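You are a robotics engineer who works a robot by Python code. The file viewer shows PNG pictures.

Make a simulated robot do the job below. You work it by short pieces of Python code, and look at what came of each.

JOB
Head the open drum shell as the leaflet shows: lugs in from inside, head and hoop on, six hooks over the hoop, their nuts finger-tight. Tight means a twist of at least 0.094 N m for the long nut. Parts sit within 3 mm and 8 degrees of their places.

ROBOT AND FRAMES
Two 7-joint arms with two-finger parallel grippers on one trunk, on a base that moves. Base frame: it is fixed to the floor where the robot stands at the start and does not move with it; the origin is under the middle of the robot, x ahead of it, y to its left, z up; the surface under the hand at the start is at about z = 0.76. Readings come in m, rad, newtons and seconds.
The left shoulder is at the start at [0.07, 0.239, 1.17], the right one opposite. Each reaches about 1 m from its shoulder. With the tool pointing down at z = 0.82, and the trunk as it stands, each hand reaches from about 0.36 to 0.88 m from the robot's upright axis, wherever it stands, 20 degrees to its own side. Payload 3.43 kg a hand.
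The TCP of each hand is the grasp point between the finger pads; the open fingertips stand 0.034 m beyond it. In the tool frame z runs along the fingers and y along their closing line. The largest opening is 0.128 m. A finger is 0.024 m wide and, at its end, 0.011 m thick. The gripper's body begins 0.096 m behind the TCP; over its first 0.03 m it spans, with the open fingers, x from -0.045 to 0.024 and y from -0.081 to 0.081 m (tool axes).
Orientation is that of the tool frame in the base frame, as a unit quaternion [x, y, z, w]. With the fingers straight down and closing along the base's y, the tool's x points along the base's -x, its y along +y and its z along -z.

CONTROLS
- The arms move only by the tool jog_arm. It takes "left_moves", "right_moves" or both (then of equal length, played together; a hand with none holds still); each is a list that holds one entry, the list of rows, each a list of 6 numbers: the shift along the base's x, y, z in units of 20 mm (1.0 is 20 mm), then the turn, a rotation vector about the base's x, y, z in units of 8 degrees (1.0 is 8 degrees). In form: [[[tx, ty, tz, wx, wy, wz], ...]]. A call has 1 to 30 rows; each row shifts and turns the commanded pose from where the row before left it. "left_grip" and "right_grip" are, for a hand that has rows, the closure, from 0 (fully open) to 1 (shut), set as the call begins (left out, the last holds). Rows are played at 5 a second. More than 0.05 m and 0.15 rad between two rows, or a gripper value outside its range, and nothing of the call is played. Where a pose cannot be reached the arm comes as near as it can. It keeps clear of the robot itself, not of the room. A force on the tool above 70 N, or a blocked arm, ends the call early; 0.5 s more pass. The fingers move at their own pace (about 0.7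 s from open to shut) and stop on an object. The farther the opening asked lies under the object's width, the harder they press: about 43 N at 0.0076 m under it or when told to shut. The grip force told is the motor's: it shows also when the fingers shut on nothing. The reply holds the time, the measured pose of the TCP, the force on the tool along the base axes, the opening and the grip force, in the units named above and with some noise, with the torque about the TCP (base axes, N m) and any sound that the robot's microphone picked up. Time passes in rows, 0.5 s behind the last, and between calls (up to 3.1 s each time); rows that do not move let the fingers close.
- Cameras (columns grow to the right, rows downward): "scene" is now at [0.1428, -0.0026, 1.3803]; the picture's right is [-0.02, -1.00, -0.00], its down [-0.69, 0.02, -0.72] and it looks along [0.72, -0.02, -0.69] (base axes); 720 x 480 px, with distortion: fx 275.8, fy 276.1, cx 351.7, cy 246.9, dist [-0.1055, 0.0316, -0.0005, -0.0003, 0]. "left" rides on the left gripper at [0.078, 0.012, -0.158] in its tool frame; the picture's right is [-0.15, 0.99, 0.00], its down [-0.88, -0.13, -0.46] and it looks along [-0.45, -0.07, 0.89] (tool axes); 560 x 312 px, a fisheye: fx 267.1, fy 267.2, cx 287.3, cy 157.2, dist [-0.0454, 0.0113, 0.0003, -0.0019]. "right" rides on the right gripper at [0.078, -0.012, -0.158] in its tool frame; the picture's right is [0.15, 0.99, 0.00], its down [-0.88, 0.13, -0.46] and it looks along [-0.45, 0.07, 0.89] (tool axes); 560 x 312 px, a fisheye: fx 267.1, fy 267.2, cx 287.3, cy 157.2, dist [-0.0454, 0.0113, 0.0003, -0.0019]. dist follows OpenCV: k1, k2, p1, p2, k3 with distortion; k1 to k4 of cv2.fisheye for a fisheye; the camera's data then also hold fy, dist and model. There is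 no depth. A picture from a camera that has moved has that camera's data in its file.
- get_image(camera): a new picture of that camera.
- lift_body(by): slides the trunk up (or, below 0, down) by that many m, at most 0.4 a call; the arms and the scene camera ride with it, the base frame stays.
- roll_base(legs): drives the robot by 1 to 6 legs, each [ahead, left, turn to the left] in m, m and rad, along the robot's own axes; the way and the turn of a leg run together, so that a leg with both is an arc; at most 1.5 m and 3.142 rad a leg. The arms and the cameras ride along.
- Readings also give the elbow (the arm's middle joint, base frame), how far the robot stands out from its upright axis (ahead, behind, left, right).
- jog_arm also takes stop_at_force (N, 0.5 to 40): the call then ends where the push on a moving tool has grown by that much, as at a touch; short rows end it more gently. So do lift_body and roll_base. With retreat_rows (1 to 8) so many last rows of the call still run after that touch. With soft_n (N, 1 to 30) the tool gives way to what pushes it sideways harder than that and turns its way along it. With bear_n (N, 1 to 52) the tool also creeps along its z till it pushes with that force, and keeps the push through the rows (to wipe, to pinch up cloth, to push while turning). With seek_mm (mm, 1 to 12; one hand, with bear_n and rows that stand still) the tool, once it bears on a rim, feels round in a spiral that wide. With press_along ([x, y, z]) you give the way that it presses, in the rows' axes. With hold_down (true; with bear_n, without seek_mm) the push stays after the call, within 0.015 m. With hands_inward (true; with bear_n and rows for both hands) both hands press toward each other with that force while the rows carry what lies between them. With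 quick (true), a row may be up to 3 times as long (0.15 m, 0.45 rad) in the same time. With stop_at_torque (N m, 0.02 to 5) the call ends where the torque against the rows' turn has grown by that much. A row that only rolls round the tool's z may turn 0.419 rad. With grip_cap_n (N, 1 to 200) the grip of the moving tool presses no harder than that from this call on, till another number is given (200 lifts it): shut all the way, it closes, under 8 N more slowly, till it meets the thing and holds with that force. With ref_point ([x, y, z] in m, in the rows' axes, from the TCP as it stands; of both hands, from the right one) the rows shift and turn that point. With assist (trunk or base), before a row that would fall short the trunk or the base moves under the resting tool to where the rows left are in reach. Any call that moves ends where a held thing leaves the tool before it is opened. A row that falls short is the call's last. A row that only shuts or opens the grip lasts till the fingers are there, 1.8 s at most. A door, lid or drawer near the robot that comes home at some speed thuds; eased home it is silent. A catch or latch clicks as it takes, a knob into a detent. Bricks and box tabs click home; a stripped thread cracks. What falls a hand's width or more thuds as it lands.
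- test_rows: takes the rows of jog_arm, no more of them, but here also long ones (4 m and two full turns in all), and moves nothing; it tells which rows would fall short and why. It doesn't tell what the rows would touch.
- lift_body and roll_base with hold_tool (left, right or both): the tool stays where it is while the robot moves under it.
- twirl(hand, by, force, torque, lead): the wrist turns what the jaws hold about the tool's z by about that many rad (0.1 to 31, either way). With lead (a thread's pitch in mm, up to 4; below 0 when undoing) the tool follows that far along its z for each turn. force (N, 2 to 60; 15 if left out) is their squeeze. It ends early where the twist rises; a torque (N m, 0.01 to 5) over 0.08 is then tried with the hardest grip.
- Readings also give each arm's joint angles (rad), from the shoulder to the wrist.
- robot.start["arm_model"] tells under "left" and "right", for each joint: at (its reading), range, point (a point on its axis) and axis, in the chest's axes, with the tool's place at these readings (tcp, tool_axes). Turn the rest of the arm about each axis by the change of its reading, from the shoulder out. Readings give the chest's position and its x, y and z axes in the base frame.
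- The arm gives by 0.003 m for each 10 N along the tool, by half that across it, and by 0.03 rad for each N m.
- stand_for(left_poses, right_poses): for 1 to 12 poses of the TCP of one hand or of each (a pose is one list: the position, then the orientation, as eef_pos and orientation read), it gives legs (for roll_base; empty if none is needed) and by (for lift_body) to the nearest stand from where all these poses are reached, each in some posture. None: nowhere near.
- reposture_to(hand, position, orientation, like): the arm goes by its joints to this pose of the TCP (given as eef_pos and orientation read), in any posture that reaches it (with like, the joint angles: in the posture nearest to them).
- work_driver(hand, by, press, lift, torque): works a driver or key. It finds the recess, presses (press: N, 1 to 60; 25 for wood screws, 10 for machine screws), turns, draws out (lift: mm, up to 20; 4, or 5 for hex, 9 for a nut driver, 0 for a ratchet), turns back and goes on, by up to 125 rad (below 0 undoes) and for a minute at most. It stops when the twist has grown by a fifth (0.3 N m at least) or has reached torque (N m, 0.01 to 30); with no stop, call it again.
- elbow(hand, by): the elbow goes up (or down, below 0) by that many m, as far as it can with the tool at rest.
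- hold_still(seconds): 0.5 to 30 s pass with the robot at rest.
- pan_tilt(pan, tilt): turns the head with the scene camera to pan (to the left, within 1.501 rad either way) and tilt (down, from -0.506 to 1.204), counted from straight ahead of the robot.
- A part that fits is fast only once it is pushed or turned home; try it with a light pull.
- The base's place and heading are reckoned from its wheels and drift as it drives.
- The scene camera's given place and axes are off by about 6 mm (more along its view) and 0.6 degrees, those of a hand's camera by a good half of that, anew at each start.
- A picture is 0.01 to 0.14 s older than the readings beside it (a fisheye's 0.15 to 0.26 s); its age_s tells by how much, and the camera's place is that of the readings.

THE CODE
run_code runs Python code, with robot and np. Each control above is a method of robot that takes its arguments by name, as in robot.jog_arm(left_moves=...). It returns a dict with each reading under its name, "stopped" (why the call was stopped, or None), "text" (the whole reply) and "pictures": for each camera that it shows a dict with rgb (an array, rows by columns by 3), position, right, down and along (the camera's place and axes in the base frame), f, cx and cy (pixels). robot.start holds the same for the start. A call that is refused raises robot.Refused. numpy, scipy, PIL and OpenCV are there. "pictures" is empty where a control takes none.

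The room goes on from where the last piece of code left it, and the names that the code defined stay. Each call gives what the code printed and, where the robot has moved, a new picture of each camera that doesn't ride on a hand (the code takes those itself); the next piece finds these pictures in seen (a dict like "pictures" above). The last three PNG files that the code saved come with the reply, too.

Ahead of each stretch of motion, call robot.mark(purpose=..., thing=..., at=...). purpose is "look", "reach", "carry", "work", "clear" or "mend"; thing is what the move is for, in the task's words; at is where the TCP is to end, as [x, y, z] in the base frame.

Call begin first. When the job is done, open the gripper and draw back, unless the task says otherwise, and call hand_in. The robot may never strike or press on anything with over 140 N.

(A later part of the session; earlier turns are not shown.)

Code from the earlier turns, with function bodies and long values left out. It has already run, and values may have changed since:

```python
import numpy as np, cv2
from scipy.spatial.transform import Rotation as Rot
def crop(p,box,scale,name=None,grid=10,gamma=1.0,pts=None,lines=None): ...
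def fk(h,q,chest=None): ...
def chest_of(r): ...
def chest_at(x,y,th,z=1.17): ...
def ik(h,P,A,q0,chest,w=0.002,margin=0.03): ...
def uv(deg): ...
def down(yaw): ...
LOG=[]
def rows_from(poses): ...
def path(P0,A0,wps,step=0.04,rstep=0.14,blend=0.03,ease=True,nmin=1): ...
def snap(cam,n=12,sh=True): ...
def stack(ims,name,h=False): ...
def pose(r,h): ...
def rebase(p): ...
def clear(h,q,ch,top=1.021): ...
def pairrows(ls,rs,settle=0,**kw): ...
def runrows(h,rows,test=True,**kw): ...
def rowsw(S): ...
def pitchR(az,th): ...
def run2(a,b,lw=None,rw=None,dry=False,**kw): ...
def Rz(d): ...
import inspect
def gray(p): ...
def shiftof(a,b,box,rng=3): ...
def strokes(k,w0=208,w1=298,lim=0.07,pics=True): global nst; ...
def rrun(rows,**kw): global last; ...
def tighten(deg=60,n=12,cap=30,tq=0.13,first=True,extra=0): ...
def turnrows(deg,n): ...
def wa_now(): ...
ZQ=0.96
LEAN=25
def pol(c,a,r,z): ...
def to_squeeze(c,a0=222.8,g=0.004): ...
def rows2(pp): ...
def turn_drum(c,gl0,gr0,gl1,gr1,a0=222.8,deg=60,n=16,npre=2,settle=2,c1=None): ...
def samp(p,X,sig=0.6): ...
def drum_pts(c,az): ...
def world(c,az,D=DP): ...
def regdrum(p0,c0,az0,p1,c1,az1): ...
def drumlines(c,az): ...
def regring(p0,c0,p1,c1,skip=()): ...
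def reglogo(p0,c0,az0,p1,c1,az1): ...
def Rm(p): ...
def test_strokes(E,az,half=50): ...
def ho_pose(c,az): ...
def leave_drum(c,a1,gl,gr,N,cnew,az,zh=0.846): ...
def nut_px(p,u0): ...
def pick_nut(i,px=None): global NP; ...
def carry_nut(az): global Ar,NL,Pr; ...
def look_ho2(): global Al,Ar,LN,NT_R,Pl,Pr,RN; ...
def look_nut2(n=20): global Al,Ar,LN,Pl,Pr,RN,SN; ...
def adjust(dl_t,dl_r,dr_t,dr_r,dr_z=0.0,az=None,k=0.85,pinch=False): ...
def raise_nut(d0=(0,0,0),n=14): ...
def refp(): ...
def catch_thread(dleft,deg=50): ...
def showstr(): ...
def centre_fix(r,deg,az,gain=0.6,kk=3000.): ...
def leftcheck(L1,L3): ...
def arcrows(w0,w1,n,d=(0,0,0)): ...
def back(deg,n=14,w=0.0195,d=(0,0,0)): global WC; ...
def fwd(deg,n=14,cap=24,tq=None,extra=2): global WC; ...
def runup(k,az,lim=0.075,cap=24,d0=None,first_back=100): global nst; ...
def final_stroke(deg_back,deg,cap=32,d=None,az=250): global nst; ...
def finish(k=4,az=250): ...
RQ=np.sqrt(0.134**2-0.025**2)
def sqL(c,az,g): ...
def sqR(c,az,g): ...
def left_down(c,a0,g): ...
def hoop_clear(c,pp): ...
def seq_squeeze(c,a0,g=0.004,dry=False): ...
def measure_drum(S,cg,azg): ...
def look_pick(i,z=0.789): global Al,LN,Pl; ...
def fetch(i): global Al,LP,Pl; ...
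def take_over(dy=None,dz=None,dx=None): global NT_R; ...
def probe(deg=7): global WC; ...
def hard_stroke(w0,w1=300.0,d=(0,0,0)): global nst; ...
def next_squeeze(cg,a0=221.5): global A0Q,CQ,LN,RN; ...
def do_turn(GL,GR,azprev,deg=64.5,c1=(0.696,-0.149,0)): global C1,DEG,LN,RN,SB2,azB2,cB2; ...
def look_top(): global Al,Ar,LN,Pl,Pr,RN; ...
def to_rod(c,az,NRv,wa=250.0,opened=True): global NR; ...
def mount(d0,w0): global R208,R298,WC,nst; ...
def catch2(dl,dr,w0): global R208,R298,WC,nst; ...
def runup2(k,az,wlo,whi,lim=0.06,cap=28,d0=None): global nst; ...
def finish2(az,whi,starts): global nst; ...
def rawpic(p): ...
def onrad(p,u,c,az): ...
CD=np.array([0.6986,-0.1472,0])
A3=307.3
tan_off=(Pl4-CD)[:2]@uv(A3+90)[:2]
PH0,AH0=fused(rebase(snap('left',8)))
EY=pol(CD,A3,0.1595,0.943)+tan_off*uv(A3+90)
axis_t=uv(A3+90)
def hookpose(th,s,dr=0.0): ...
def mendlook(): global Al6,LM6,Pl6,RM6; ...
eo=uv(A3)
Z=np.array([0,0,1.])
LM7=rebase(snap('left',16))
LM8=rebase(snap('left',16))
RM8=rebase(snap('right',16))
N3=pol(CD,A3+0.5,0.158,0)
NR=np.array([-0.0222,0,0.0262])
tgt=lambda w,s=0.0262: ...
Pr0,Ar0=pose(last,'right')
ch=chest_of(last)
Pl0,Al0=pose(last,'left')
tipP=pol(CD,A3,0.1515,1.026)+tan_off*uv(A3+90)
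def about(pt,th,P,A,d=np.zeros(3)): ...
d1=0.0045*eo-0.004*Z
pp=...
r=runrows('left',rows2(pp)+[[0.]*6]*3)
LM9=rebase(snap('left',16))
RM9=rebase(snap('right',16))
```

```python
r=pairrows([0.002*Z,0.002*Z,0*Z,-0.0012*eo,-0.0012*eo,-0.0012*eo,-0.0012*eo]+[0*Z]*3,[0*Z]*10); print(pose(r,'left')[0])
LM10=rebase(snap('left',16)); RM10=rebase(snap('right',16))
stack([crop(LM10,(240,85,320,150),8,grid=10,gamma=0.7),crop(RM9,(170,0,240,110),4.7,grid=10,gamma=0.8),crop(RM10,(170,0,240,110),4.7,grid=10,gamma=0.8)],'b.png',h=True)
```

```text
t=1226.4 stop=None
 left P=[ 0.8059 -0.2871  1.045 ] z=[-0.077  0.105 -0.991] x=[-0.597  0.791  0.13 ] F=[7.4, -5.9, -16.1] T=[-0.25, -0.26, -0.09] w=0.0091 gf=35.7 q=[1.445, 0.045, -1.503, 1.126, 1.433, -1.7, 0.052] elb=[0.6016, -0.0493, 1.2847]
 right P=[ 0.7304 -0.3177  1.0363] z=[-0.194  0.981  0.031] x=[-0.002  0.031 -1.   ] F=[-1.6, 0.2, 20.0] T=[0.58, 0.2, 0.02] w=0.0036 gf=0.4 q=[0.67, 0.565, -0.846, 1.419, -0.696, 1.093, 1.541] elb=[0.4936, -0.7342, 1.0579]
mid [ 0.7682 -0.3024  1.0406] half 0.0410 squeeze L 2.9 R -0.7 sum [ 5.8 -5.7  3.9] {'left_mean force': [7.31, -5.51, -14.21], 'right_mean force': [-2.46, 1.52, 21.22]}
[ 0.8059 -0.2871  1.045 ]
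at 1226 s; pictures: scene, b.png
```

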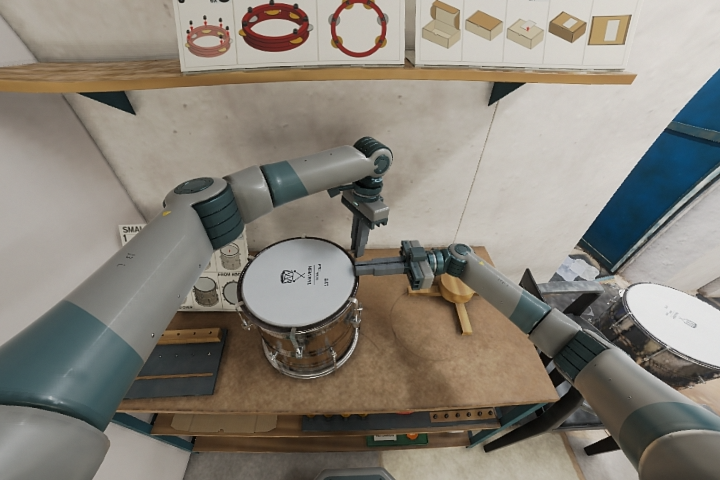

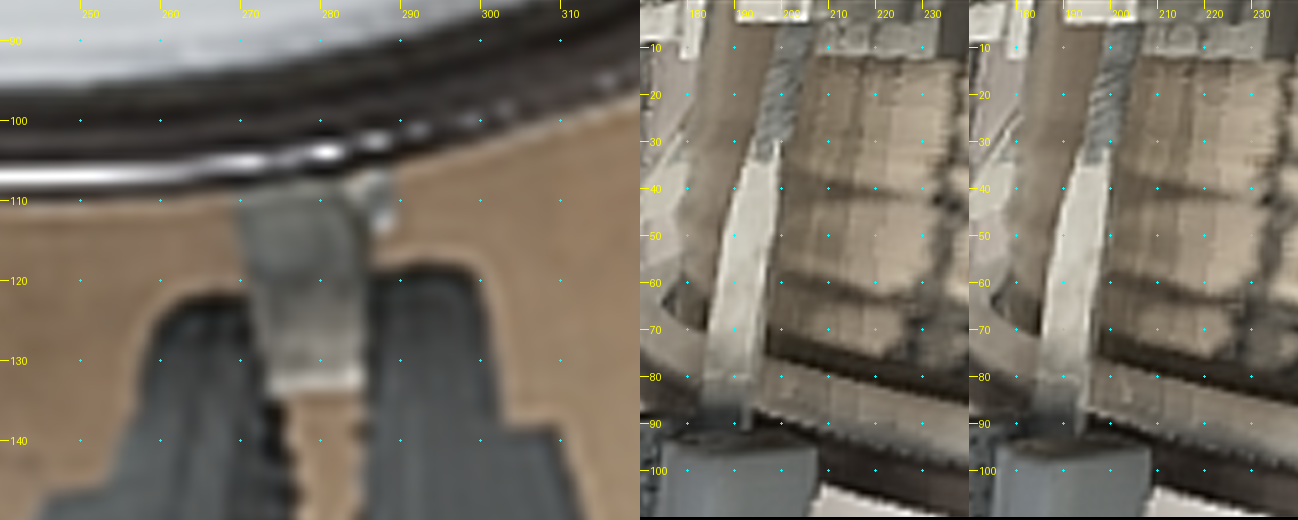

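```python
import inspect
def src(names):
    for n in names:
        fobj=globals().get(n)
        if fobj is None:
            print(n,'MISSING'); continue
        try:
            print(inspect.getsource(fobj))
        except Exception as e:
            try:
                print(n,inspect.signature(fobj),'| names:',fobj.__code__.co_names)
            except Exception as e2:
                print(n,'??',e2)
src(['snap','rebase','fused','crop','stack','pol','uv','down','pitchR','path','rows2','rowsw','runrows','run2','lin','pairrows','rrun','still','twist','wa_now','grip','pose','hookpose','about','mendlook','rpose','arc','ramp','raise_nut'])
```

```text
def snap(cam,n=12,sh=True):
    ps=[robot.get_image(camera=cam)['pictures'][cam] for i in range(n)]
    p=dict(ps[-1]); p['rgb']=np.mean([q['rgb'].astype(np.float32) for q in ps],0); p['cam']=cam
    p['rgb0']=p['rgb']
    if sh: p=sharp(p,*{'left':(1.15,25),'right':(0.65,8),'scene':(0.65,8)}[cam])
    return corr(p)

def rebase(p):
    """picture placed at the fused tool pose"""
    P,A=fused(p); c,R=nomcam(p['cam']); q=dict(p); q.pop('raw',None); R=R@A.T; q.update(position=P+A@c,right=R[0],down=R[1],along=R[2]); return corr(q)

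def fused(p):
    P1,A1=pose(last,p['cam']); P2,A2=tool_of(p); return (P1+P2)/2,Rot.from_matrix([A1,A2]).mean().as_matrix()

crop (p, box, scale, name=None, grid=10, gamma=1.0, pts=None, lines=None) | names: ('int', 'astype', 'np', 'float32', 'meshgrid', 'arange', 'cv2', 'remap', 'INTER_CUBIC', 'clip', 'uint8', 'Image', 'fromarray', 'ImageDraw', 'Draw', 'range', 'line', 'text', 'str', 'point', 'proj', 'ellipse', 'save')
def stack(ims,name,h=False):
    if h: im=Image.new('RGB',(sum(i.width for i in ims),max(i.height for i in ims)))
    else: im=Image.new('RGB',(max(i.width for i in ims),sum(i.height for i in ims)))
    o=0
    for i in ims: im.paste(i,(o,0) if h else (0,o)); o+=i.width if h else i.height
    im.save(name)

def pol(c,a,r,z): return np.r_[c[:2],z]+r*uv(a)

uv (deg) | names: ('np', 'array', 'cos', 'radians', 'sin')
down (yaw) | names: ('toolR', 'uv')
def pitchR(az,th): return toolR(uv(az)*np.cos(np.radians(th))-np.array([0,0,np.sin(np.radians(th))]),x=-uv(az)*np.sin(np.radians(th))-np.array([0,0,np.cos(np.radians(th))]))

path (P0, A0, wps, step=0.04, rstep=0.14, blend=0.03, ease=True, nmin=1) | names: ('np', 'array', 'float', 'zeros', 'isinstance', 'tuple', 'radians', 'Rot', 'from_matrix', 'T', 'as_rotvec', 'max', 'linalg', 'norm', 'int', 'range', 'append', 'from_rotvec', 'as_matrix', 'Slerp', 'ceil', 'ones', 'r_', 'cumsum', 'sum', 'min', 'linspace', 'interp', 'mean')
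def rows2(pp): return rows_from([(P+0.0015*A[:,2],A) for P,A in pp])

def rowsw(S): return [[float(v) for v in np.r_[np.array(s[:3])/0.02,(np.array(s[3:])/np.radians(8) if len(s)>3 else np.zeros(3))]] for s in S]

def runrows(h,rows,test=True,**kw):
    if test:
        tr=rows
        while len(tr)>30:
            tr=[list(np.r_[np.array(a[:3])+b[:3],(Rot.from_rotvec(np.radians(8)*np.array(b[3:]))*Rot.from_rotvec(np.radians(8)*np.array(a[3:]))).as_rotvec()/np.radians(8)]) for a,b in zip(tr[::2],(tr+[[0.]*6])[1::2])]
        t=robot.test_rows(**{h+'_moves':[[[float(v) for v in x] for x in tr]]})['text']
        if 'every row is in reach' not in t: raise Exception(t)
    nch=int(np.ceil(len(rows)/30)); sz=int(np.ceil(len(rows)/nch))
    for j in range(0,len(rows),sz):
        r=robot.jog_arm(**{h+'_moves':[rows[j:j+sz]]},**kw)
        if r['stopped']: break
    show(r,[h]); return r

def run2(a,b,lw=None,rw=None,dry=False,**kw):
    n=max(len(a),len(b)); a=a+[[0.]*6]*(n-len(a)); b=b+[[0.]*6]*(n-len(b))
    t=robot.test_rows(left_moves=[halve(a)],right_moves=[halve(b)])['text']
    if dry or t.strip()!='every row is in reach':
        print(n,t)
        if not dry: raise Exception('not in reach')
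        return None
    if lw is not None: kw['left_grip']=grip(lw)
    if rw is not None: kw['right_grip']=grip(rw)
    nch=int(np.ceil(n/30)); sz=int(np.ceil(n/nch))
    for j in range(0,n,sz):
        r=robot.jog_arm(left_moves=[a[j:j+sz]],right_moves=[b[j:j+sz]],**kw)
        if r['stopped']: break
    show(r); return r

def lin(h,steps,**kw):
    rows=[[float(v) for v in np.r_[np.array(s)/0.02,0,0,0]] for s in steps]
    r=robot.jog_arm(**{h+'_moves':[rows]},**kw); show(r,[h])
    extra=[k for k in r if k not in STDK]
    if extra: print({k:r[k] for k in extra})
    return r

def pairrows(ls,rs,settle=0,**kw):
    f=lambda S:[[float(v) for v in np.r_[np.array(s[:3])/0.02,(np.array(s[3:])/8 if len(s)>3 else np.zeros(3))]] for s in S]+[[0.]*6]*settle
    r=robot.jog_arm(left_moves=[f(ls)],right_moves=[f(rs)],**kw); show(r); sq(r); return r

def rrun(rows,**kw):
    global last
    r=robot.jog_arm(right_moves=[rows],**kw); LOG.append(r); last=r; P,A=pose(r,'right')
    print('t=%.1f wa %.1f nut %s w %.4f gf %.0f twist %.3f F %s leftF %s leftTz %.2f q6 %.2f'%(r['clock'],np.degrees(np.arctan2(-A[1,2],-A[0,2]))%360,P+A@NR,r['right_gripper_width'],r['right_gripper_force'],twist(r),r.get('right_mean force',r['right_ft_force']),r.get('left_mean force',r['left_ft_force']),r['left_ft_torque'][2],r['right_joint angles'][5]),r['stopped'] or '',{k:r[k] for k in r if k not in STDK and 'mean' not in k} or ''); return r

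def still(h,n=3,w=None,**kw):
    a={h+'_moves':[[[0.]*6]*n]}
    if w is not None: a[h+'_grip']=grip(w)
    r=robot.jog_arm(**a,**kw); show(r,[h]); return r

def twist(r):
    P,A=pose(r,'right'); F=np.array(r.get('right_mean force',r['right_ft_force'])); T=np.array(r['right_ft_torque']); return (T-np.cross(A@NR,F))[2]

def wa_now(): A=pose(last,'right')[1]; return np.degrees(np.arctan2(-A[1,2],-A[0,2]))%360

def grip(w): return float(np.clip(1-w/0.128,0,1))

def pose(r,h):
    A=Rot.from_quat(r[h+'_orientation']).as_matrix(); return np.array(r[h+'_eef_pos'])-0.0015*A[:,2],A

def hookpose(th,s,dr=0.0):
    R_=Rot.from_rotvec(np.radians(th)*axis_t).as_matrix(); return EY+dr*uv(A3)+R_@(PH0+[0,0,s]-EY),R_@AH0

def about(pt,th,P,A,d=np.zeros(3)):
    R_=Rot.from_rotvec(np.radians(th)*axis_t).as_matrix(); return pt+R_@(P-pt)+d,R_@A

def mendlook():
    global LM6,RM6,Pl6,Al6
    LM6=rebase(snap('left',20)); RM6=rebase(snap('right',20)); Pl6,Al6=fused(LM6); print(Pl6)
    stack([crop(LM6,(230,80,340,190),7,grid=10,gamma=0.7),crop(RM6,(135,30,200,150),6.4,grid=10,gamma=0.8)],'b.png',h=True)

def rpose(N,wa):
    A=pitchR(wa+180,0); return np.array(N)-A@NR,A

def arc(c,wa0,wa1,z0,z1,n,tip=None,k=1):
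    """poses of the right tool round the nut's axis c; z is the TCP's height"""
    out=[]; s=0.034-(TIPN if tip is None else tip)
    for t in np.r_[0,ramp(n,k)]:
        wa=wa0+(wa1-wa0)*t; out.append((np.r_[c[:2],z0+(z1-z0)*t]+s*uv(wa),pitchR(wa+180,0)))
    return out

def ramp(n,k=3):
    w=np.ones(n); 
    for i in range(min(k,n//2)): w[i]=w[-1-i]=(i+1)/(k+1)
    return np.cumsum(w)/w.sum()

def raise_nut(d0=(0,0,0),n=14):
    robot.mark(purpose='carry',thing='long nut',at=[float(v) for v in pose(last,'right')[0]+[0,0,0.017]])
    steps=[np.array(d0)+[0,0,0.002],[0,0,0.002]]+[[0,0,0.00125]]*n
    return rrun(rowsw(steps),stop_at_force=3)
at 1226 s; pictures: none, as the robot has not moved
```

```python
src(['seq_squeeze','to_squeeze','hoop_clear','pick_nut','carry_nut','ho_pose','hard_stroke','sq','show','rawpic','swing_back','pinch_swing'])
print('ZQ,RQ,LEAN',ZQ,RQ,LEAN,'EY',EY,'PH0',PH0,'axis_t',axis_t,'CD',CD,'NR',NR,'NL',NL)
print(last['text'])
S0=snap('scene',20)
mendlook()
crop(S0,(200,190,420,400),4,name='a.png',grid=20,gamma=0.8)
stack([crop(LM6,(0,0,560,312),1.6,grid=50,gamma=0.8),crop(RM6,(0,0,560,312),1.6,grid=50,gamma=0.8)],'c.png')
```

```text
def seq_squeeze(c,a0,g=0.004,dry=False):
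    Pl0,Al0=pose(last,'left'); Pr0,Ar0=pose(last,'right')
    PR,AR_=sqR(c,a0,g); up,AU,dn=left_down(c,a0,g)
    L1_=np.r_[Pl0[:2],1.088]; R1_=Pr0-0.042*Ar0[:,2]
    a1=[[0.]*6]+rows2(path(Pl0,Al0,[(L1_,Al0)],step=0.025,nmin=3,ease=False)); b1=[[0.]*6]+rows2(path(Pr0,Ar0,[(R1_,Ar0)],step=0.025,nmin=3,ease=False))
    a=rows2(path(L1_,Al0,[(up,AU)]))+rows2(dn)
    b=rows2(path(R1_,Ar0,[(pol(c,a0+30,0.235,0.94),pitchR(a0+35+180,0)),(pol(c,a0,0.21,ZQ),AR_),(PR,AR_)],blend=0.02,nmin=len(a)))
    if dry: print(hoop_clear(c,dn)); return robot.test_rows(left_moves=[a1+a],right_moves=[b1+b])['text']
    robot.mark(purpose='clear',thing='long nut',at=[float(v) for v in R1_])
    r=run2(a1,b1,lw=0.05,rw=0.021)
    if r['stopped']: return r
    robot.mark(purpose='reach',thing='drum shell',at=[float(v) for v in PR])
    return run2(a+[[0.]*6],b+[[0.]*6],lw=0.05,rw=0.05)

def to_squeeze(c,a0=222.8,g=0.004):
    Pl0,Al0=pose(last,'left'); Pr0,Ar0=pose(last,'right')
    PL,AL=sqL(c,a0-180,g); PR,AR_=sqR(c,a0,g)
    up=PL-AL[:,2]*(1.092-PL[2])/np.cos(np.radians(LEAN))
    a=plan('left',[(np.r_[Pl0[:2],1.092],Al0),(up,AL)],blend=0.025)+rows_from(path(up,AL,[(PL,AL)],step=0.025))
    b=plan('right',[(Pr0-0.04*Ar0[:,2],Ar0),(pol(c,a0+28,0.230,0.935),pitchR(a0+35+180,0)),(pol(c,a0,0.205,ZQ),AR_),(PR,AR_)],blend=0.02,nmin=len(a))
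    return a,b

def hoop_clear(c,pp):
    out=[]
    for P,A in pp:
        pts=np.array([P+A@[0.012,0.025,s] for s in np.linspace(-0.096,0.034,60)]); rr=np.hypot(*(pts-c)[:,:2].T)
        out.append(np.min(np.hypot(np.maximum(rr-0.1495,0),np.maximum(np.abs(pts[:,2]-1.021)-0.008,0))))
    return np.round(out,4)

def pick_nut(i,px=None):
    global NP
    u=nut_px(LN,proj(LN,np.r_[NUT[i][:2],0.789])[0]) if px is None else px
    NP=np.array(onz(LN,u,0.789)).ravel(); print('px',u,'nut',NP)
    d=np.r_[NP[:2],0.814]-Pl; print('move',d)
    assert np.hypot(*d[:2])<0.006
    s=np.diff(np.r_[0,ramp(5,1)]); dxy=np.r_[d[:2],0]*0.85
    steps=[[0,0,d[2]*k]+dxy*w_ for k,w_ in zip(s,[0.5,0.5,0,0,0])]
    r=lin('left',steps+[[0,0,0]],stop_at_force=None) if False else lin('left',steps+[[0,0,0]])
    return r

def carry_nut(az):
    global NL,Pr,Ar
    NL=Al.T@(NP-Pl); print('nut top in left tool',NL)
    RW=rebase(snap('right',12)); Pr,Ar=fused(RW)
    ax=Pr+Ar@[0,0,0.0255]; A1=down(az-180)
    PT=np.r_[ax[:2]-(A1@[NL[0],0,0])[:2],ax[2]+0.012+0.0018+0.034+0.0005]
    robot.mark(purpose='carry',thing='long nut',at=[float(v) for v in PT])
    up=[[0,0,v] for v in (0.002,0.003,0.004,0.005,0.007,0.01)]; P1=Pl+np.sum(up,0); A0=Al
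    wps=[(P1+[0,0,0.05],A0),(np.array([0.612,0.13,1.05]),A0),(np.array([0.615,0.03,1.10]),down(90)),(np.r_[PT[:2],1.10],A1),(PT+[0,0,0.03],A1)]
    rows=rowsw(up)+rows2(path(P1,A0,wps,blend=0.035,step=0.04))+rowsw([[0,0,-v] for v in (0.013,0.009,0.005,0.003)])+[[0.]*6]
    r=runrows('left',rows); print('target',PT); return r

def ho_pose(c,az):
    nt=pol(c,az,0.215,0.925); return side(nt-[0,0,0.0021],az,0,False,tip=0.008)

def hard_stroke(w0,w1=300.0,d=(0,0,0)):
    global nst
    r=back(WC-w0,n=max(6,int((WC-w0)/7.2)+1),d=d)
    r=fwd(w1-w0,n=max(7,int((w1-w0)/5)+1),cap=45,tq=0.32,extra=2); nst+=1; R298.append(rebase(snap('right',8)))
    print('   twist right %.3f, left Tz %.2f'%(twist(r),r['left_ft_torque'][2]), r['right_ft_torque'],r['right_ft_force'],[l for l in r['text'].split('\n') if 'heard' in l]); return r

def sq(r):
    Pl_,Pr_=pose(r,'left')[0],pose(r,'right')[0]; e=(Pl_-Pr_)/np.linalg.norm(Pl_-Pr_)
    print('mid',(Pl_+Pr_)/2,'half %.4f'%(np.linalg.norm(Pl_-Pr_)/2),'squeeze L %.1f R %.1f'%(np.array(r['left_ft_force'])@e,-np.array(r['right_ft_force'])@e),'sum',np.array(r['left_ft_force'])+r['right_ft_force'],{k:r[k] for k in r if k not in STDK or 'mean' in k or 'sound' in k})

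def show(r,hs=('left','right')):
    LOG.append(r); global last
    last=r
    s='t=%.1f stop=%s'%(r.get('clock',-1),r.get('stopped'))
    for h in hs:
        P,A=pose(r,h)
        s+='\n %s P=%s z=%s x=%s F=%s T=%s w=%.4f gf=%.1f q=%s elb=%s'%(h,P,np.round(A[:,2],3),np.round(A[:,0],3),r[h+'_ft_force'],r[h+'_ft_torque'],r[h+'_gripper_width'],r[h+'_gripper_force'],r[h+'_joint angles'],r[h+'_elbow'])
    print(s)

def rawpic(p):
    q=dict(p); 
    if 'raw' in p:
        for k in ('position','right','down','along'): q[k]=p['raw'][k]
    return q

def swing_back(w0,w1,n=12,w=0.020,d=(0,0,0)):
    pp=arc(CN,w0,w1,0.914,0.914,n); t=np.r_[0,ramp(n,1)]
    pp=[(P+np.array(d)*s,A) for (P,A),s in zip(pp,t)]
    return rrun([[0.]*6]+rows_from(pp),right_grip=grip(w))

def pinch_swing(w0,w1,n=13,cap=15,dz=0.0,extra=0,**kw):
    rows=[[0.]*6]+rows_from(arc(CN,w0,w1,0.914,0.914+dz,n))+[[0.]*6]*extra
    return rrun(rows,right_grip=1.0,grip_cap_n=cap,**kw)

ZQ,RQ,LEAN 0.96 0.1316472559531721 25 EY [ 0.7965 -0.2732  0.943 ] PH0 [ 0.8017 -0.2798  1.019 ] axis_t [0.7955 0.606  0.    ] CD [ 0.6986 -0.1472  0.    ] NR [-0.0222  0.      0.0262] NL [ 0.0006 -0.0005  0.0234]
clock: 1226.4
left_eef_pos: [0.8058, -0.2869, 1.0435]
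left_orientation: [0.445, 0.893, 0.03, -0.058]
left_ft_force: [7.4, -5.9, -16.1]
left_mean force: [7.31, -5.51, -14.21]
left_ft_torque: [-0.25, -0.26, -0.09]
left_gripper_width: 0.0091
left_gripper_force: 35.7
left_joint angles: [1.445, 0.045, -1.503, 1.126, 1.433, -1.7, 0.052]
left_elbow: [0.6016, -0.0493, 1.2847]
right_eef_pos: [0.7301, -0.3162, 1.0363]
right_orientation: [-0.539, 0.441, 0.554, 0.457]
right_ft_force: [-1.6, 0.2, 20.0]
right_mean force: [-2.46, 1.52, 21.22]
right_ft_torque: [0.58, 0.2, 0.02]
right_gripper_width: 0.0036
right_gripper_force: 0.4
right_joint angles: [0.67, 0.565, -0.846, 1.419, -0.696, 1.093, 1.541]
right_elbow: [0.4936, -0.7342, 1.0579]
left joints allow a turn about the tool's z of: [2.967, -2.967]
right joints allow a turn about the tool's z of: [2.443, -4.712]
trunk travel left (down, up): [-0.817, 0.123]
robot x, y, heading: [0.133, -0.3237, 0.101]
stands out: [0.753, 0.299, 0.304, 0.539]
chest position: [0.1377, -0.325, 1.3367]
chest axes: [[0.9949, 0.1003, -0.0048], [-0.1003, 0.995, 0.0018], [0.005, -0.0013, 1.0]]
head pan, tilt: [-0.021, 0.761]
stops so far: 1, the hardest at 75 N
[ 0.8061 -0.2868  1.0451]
at 1226 s; pictures: b.png, a.png, c.png
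```

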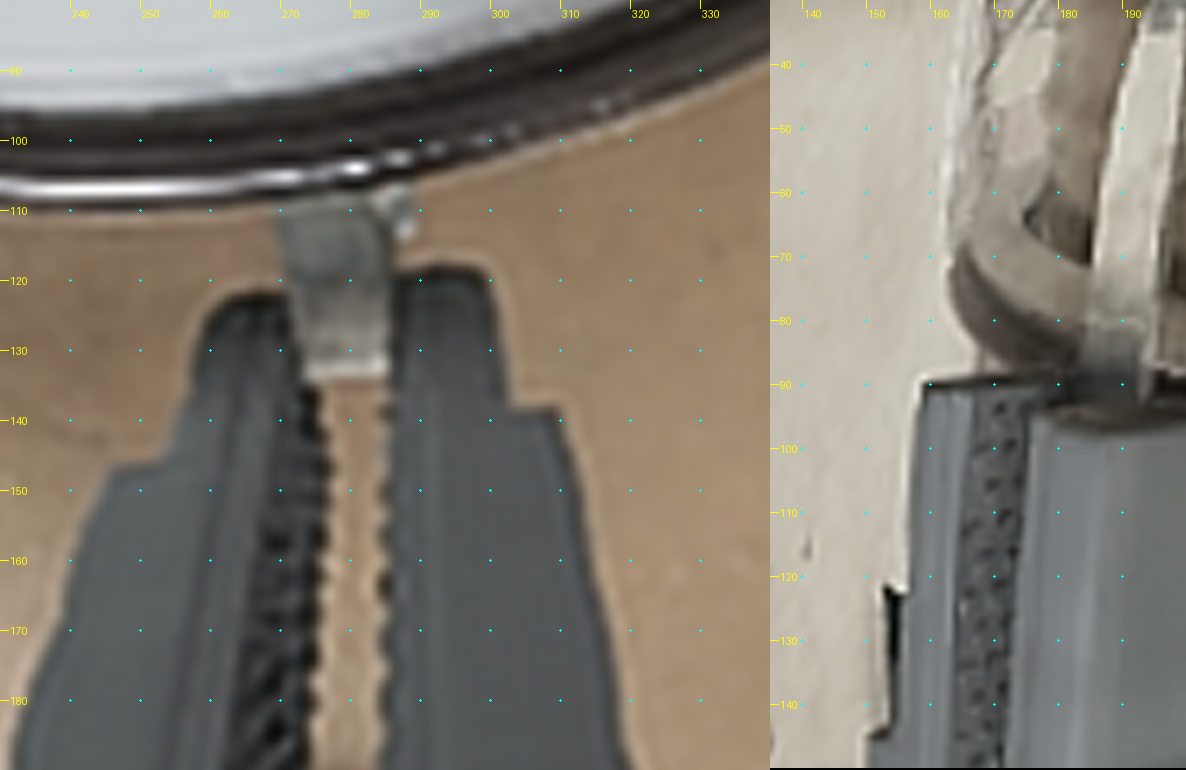

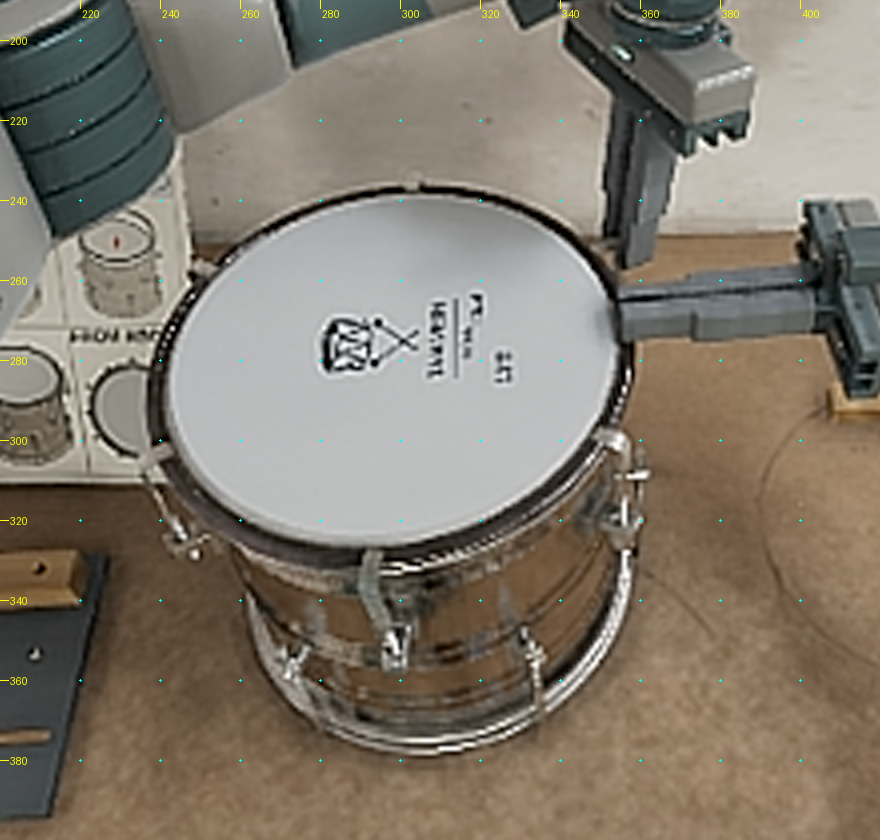

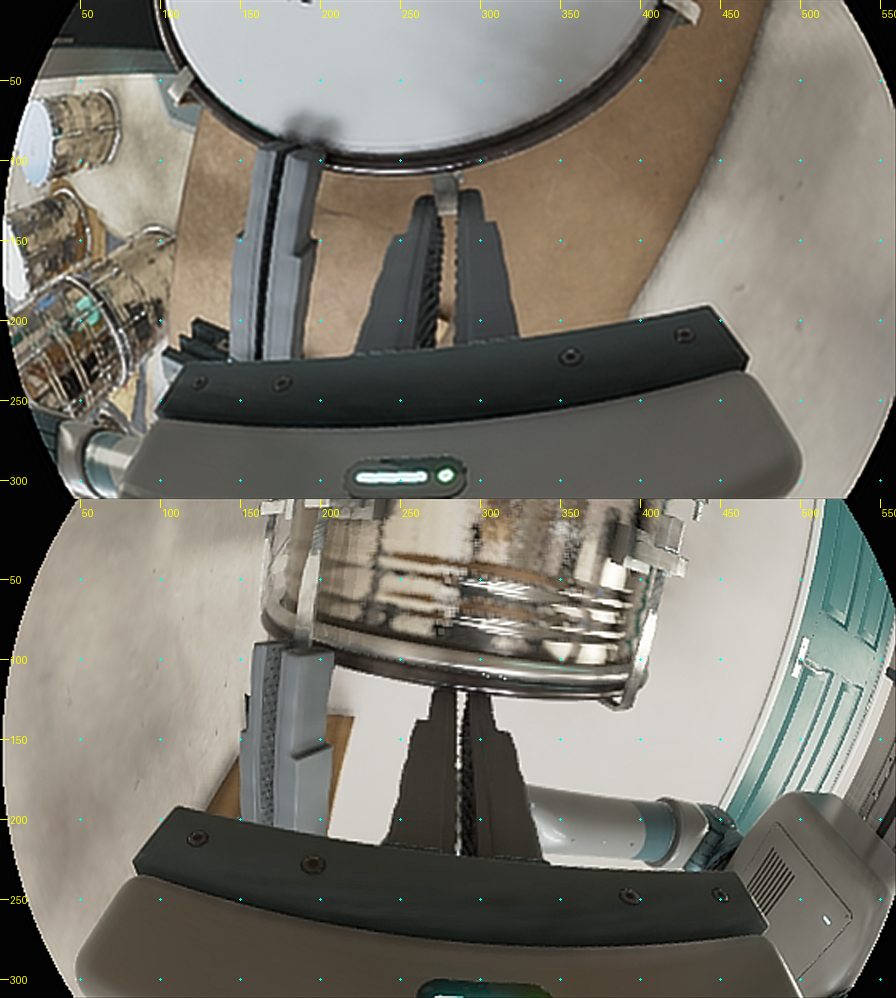

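```python
c0_,az0_=measure_drum(S0,CD,186.6)
print('CD',CD)
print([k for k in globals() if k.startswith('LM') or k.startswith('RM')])
Pl0,Al0=pose(last,'left'); Pr0,Ar0=pose(last,'right')
print(Pl0,Al0[:,2],hookpose(7.8,.0265), AH0)
for th,s in [(0,0),(3,.002),(7,.003),(11,.0035),(13.5,.004),(13,.009),(12,.015),(11,.022),(7.8,.0265)]:
    P,A=hookpose(th,s); print(th,s,P,'r %.4f'%np.hypot(*(P-CD)[:2]))
for r_ in LOG[-16:]:
    P,A=pose(r_,'left'); print('%.1f'%r_['clock'],P,'r %.4f'%np.hypot(*(P-CD)[:2]),'lean %.1f'%np.degrees(np.arcsin(-A[:,2]@uv(A3))),r_['left_ft_force'],r_['left_gripper_width'],r_['right_ft_force'])
```

```text
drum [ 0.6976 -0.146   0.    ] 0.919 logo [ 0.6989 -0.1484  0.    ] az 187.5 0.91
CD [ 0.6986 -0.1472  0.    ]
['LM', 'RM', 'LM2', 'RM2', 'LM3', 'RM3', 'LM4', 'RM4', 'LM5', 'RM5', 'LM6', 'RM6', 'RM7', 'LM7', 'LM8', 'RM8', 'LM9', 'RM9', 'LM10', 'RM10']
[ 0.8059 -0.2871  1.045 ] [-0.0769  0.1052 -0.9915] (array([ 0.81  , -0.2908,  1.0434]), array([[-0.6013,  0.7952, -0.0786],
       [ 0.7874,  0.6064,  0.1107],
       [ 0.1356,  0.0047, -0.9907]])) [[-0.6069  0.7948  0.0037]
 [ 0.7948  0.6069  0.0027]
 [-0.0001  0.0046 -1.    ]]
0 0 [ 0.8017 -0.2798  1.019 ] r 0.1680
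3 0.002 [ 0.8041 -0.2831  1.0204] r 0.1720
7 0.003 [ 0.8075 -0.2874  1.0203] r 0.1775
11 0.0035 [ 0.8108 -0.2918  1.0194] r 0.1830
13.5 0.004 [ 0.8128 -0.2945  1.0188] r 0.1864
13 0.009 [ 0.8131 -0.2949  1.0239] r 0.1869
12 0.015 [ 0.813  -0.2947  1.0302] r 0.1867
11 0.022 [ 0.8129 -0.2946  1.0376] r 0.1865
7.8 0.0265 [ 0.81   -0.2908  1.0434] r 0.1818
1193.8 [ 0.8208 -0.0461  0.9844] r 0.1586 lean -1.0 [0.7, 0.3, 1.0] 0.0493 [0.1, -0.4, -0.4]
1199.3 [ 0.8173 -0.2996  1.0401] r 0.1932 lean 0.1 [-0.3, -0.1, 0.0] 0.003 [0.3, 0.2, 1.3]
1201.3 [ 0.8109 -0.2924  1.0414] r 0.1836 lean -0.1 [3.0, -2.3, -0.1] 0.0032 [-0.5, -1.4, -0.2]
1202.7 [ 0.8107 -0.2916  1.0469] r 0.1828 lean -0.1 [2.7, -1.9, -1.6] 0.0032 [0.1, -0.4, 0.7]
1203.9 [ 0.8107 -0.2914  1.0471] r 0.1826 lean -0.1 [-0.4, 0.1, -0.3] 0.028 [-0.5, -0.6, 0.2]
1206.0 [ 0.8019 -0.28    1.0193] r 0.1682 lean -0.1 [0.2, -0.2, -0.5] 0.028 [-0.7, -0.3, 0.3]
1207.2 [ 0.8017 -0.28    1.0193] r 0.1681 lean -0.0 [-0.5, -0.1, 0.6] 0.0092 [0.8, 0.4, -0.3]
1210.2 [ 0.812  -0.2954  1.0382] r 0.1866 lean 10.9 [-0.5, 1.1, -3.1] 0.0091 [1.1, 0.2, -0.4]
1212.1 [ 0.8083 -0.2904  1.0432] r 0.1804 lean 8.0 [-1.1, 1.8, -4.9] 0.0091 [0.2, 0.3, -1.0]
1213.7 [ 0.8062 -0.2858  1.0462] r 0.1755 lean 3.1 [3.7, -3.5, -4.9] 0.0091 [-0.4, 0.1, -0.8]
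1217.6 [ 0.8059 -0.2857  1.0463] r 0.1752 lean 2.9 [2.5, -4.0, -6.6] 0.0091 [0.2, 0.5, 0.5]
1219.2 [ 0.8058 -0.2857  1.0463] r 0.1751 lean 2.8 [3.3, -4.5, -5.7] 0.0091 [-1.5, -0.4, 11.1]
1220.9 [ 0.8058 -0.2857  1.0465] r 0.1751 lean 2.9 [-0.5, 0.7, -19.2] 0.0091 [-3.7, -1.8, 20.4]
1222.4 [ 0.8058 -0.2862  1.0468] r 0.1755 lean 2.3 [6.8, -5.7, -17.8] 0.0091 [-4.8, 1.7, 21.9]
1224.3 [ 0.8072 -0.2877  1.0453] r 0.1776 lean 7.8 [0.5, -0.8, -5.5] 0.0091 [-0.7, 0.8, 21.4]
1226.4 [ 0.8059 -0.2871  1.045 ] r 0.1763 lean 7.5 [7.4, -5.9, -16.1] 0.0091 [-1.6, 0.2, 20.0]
at 1226 s; pictures: none, as the robot has not moved
```

```python
CQ=np.array([0.6986,-0.1470,0.]); A0Q=283.0
eo=uv(A3)
Pl0,Al0=pose(last,'left'); Pr0,Ar0=pose(last,'right')
sh=np.array([-0.0003,0.0005,0.0005])
pp=[(Pl0,Al0)]+[(hookpose(th,s)[0]+sh,hookpose(th,s)[1]) for th,s in [(9,.0245),(11,.021),(12,.015),(13,.009),(13.3,.0045),(11,.0035),(7,.003),(3,.002),(0.5,0.0008)]]
a=rowsw([0.002*eo+[0,0,-0.00225]]*2)+rows2(pp)+[[0.]*6]*2
PR,AR_=sqR(CQ,A0Q,0.004); PRo=pol(CQ,A0Q,0.205,ZQ)
b=[[0.]*6]+rowsw([[0,0,0.0045]]*2)+rows2(path(Pr0,Ar0,[(Pr0+[0,0,0.006],Ar0),(pol(CQ,282,0.215,1.04),Ar0),(PRo,AR_)],blend=0.012,step=0.02))
print(len(a),len(b),'right r now',np.hypot(*(Pr0-CQ)[:2]))
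robot.mark(purpose='mend',thing='hook',at=[float(v) for v in pp[-1][0]])
r=run2(a,b)
LN=rebase(snap('left',12)); RN=rebase(snap('right',12))
stack([crop(LN,(200,60,370,200),4,grid=20,gamma=0.7),crop(RN,(130,30,230,230),2.8,grid=20,gamma=0.8)],'b.png',h=True)
```

```text
13 11 right r now 0.17360640192946927
t=1229.1 stop=None
 left P=[ 0.8025 -0.2794  1.0203] z=[-0.009  0.022 -1.   ] x=[-0.613  0.79   0.023] F=[-1.6, 0.0, 0.3] T=[-0.02, 0.06, 0.0] w=0.0091 gf=35.9 q=[1.408, 0.127, -1.51, 1.251, 1.4, -1.58, 0.11] elb=[0.5906, -0.0157, 1.27]
 right P=[ 0.7449 -0.3466  0.9601] z=[-0.224  0.974 -0.024] x=[ 0.001 -0.024 -1.   ] F=[0.7, 0.0, 0.6] T=[0.0, -0.02, 0.01] w=0.0040 gf=0.0 q=[0.663, 0.52, -0.852, 1.173, -0.728, 1.271, 1.408] elb=[0.4947, -0.7207, 1.0472]
at 1229 s; pictures: scene, b.png
```

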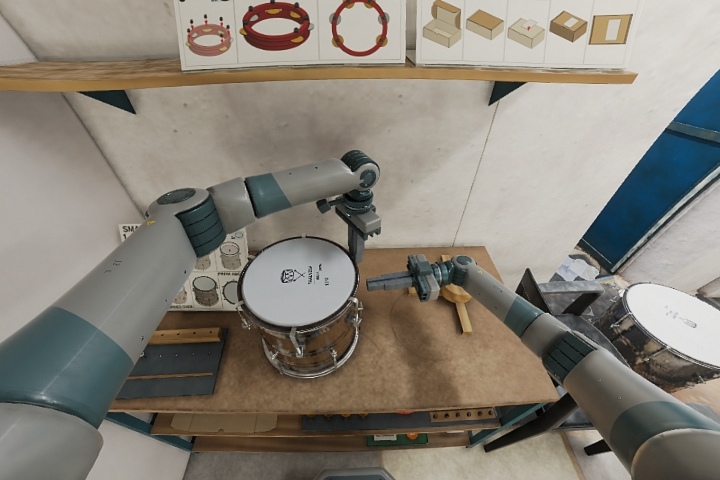

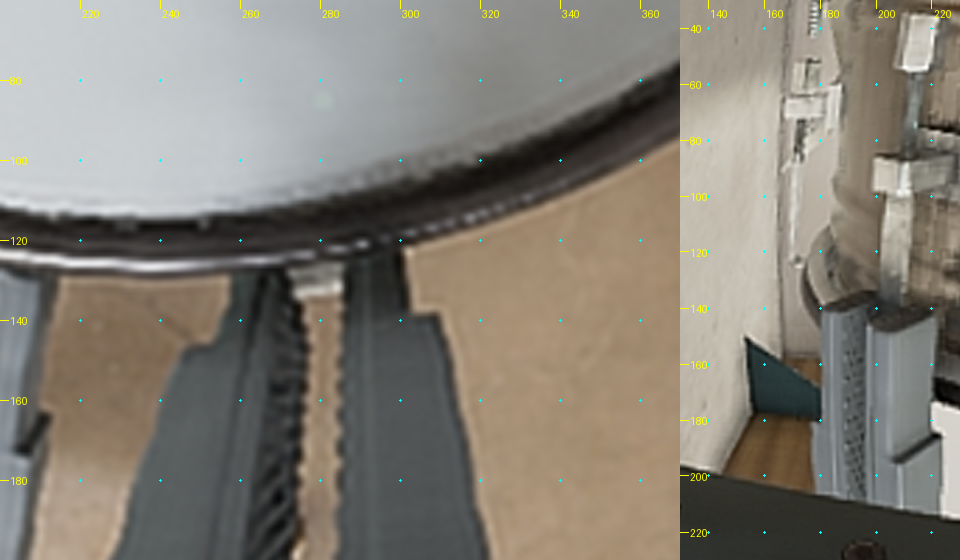

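```python
Pl0,Al0=pose(last,'left'); Pr0,Ar0=pose(last,'right')
PR,AR_=sqR(CQ,A0Q,0.004); up,AU,dn=left_down(CQ,A0Q,0.004)
L1_=np.r_[Pl0[:2],1.082]
ppL=path(Pl0,Al0,[(L1_,Al0),(np.array([0.735,-0.15,1.09]),down(20)),(up,AU)],blend=0.02)
a=[[0.]*6]+rows2(ppL)+rows2(dn)
b=[[0.]*6]*4+rows2(path(Pr0,Ar0,[(PR,AR_)],nmin=10))
print(len(a),len(b),hoop_clear(CQ,dn))
run2(a,b,dry=True)
ch=chest_of(last); q=np.array(last['left_joint angles'])
for P,A in ppL+dn:
    o=ik('left',P,A,q,ch); q=o[0] if isinstance(o,tuple) else o
    P_,A_,pts,_=fk('left',q,ch); print(P,np.round(q,2),'wrist',np.round(pts[5],3))
```

```text
29 14 [0.0399 0.0287 0.0125 0.0063 0.0071 0.0098 0.0116]
29 every row is in reach
[ 0.8025 -0.2794  1.0203] [ 1.41  0.12 -1.51  1.23  1.4  -1.58  0.1 ] wrist [ 0.805 -0.285  1.256]
[ 0.8025 -0.2794  1.0423] [ 1.44  0.12 -1.5   1.24  1.42 -1.61  0.1 ] wrist [ 0.805 -0.285  1.278]
[ 0.8014 -0.2774  1.0767] [ 1.48  0.13 -1.47  1.26  1.45 -1.65  0.11] wrist [ 0.804 -0.283  1.313]
[ 0.795  -0.265   1.0829] [ 1.48  0.17 -1.46  1.31  1.46 -1.66  0.27] wrist [ 0.797 -0.27   1.319]
[ 0.7875 -0.2506  1.0838] [ 1.47  0.21 -1.45  1.37  1.46 -1.67  0.42] wrist [ 0.79  -0.255  1.32 ]
[ 0.78   -0.2363  1.0847] [ 1.47  0.25 -1.44  1.42  1.46 -1.67  0.57] wrist [ 0.782 -0.24   1.321]
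[ 0.7725 -0.2219  1.0856] [ 1.46  0.29 -1.44  1.47  1.46 -1.68  0.72] wrist [ 0.775 -0.225  1.322]
[ 0.765  -0.2075  1.0864] [ 1.46  0.33 -1.43  1.52  1.46 -1.68  0.87] wrist [ 0.767 -0.21   1.322]
[ 0.7575 -0.1932  1.0873] [ 1.45  0.37 -1.42  1.56  1.46 -1.69  1.01] wrist [ 0.759 -0.195  1.323]
[ 0.75   -0.1788  1.0882] [ 1.45  0.41 -1.41  1.61  1.46 -1.69  1.15] wrist [ 0.751 -0.18   1.324]
[ 0.7425 -0.1644  1.0891] [ 1.44  0.44 -1.4   1.65  1.46 -1.69  1.3 ] wrist [ 0.743 -0.165  1.325]
[ 0.735  -0.1496  1.0899] [ 1.43  0.48 -1.39  1.69  1.46 -1.7   1.43] wrist [ 0.735 -0.15   1.326]
[ 0.7275 -0.1321  1.0902] [ 1.42  0.53 -1.37  1.72  1.48 -1.69  1.55] wrist [ 0.73  -0.127  1.326]
[ 0.7199 -0.1141  1.0904] [ 1.41  0.58 -1.36  1.75  1.49 -1.69  1.67] wrist [ 0.724 -0.104  1.326]
[ 0.7123 -0.0961  1.0906] [ 1.4   0.63 -1.34  1.77  1.51 -1.68  1.78] wrist [ 0.717 -0.081  1.326]
[ 0.7047 -0.078   1.0908] [ 1.38  0.68 -1.32  1.8   1.52 -1.67  1.9 ] wrist [ 0.709 -0.058  1.326]
[ 0.6972 -0.06    1.091 ] [ 1.37  0.74 -1.31  1.83  1.53 -1.65  2.01] wrist [ 0.701 -0.035  1.326]
[ 0.6896 -0.042   1.0911] [ 1.36  0.79 -1.29  1.85  1.54 -1.64  2.12] wrist [ 0.692 -0.012  1.325]
[ 0.682  -0.024   1.0913] [ 1.34  0.84 -1.27  1.87  1.55 -1.62  2.22] wrist [0.682 0.011 1.325]
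[ 0.6744 -0.006   1.0915] [ 1.33  0.9  -1.26  1.89  1.56 -1.6   2.33] wrist [0.672 0.033 1.324]
[0.6668 0.012  1.0917] [ 1.31  0.95 -1.25  1.91  1.57 -1.57  2.43] wrist [0.661 0.055 1.324]
[0.6593 0.03   1.0919] [ 1.3   1.   -1.23  1.92  1.58 -1.55  2.53] wrist [0.65  0.077 1.323]
[0.6559 0.0381 1.092 ] [ 1.29  1.03 -1.23  1.93  1.59 -1.54  2.58] wrist [0.645 0.086 1.323]
[0.6559 0.0381 1.092 ] [ 1.29  1.03 -1.23  1.93  1.59 -1.54  2.58] wrist [0.645 0.086 1.323]
[0.6566 0.035  1.0803] [ 1.27  1.03 -1.23  1.93  1.58 -1.5   2.56] wrist [0.644 0.088 1.31 ]
[0.6579 0.0293 1.0591] [ 1.22  1.04 -1.23  1.92  1.57 -1.43  2.54] wrist [0.643 0.093 1.286]
[0.6592 0.0237 1.0378] [ 1.17  1.04 -1.23  1.91  1.57 -1.36  2.51] wrist [0.642 0.097 1.261]
[0.6605 0.018  1.0166] [ 1.12  1.04 -1.23  1.89  1.57 -1.29  2.48] wrist [0.641 0.101 1.237]
[0.6618 0.0123 0.9953] [ 1.07  1.04 -1.24  1.87  1.57 -1.22  2.44] wrist [0.64  0.105 1.211]
[0.6624 0.0098 0.9857] [ 1.05  1.04 -1.24  1.86  1.57 -1.19  2.42] wrist [0.64  0.107 1.2  ]
at 1229 s; pictures: scene
```

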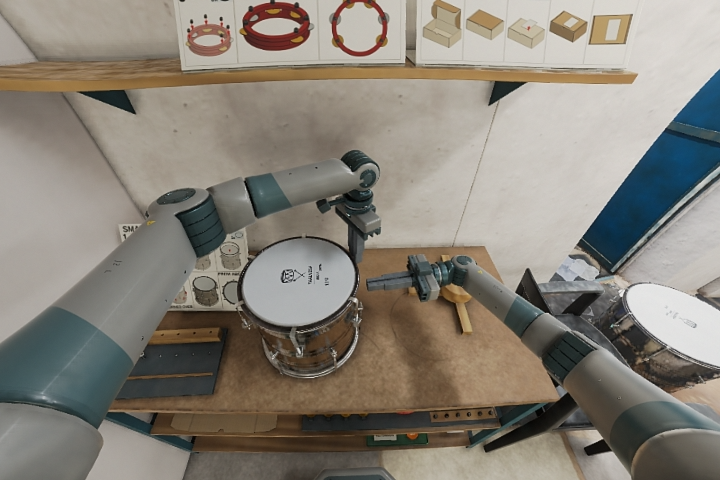

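```python
robot.mark(purpose='mend',thing='drum shell',at=[float(v) for v in PR])
r=run2(a+[[0.]*6],b,lw=0.05,rw=0.05)
eL=pose(r,'left')[0]-sqL(CQ,A0Q-180,0.004)[0]; eR=pose(r,'right')[0]-sqR(CQ,A0Q,0.004)[0]; print(eL,eR)
GL,GR=0.004+eL@uv(A0Q-180),0.004+eR@uv(A0Q); print(GL,GR)
LN=rebase(snap('left',8)); RN=rebase(snap('right',16))
stack([crop(LN,(140,40,440,200),3,grid=50,gamma=0.8),crop(RN,(140,50,440,220),3,grid=50,gamma=0.8)],'a.png')
stack([crop(RN,(140,55,235,200),5,grid=10,gamma=0.7),crop(RN,(340,55,435,200),5,grid=10,gamma=0.7)],'b.png',h=True)
```

```text
t=1236.7 stop=None
 left P=[0.6618 0.0102 0.9831] z=[ 0.093 -0.405 -0.91 ] x=[ 0.208 -0.885  0.416] F=[-0.2, 1.1, 0.5] T=[0.02, -0.01, -0.03] w=0.0499 gf=0.1 q=[1.054, 1.037, -1.246, 1.866, 1.562, -1.187, 2.435] elb=[0.356, 0.2963, 1.2243]
 right P=[ 0.7366 -0.3118  0.9613] z=[-0.227  0.974 -0.011] x=[ 0.002 -0.011 -1.   ] F=[0.0, -0.2, 0.8] T=[0.01, 0.03, 0.02] w=0.0500 gf=0.0 q=[0.66, 0.476, -0.866, 1.185, -0.738, 1.223, 1.41] elb=[0.4975, -0.7012, 1.0414]
[-0.0006  0.0004 -0.0027] [-0.0001  0.0005  0.0013]
0.004573474126007606 0.003447933896782109
at 1237 s; pictures: scene, a.png, b.png
```

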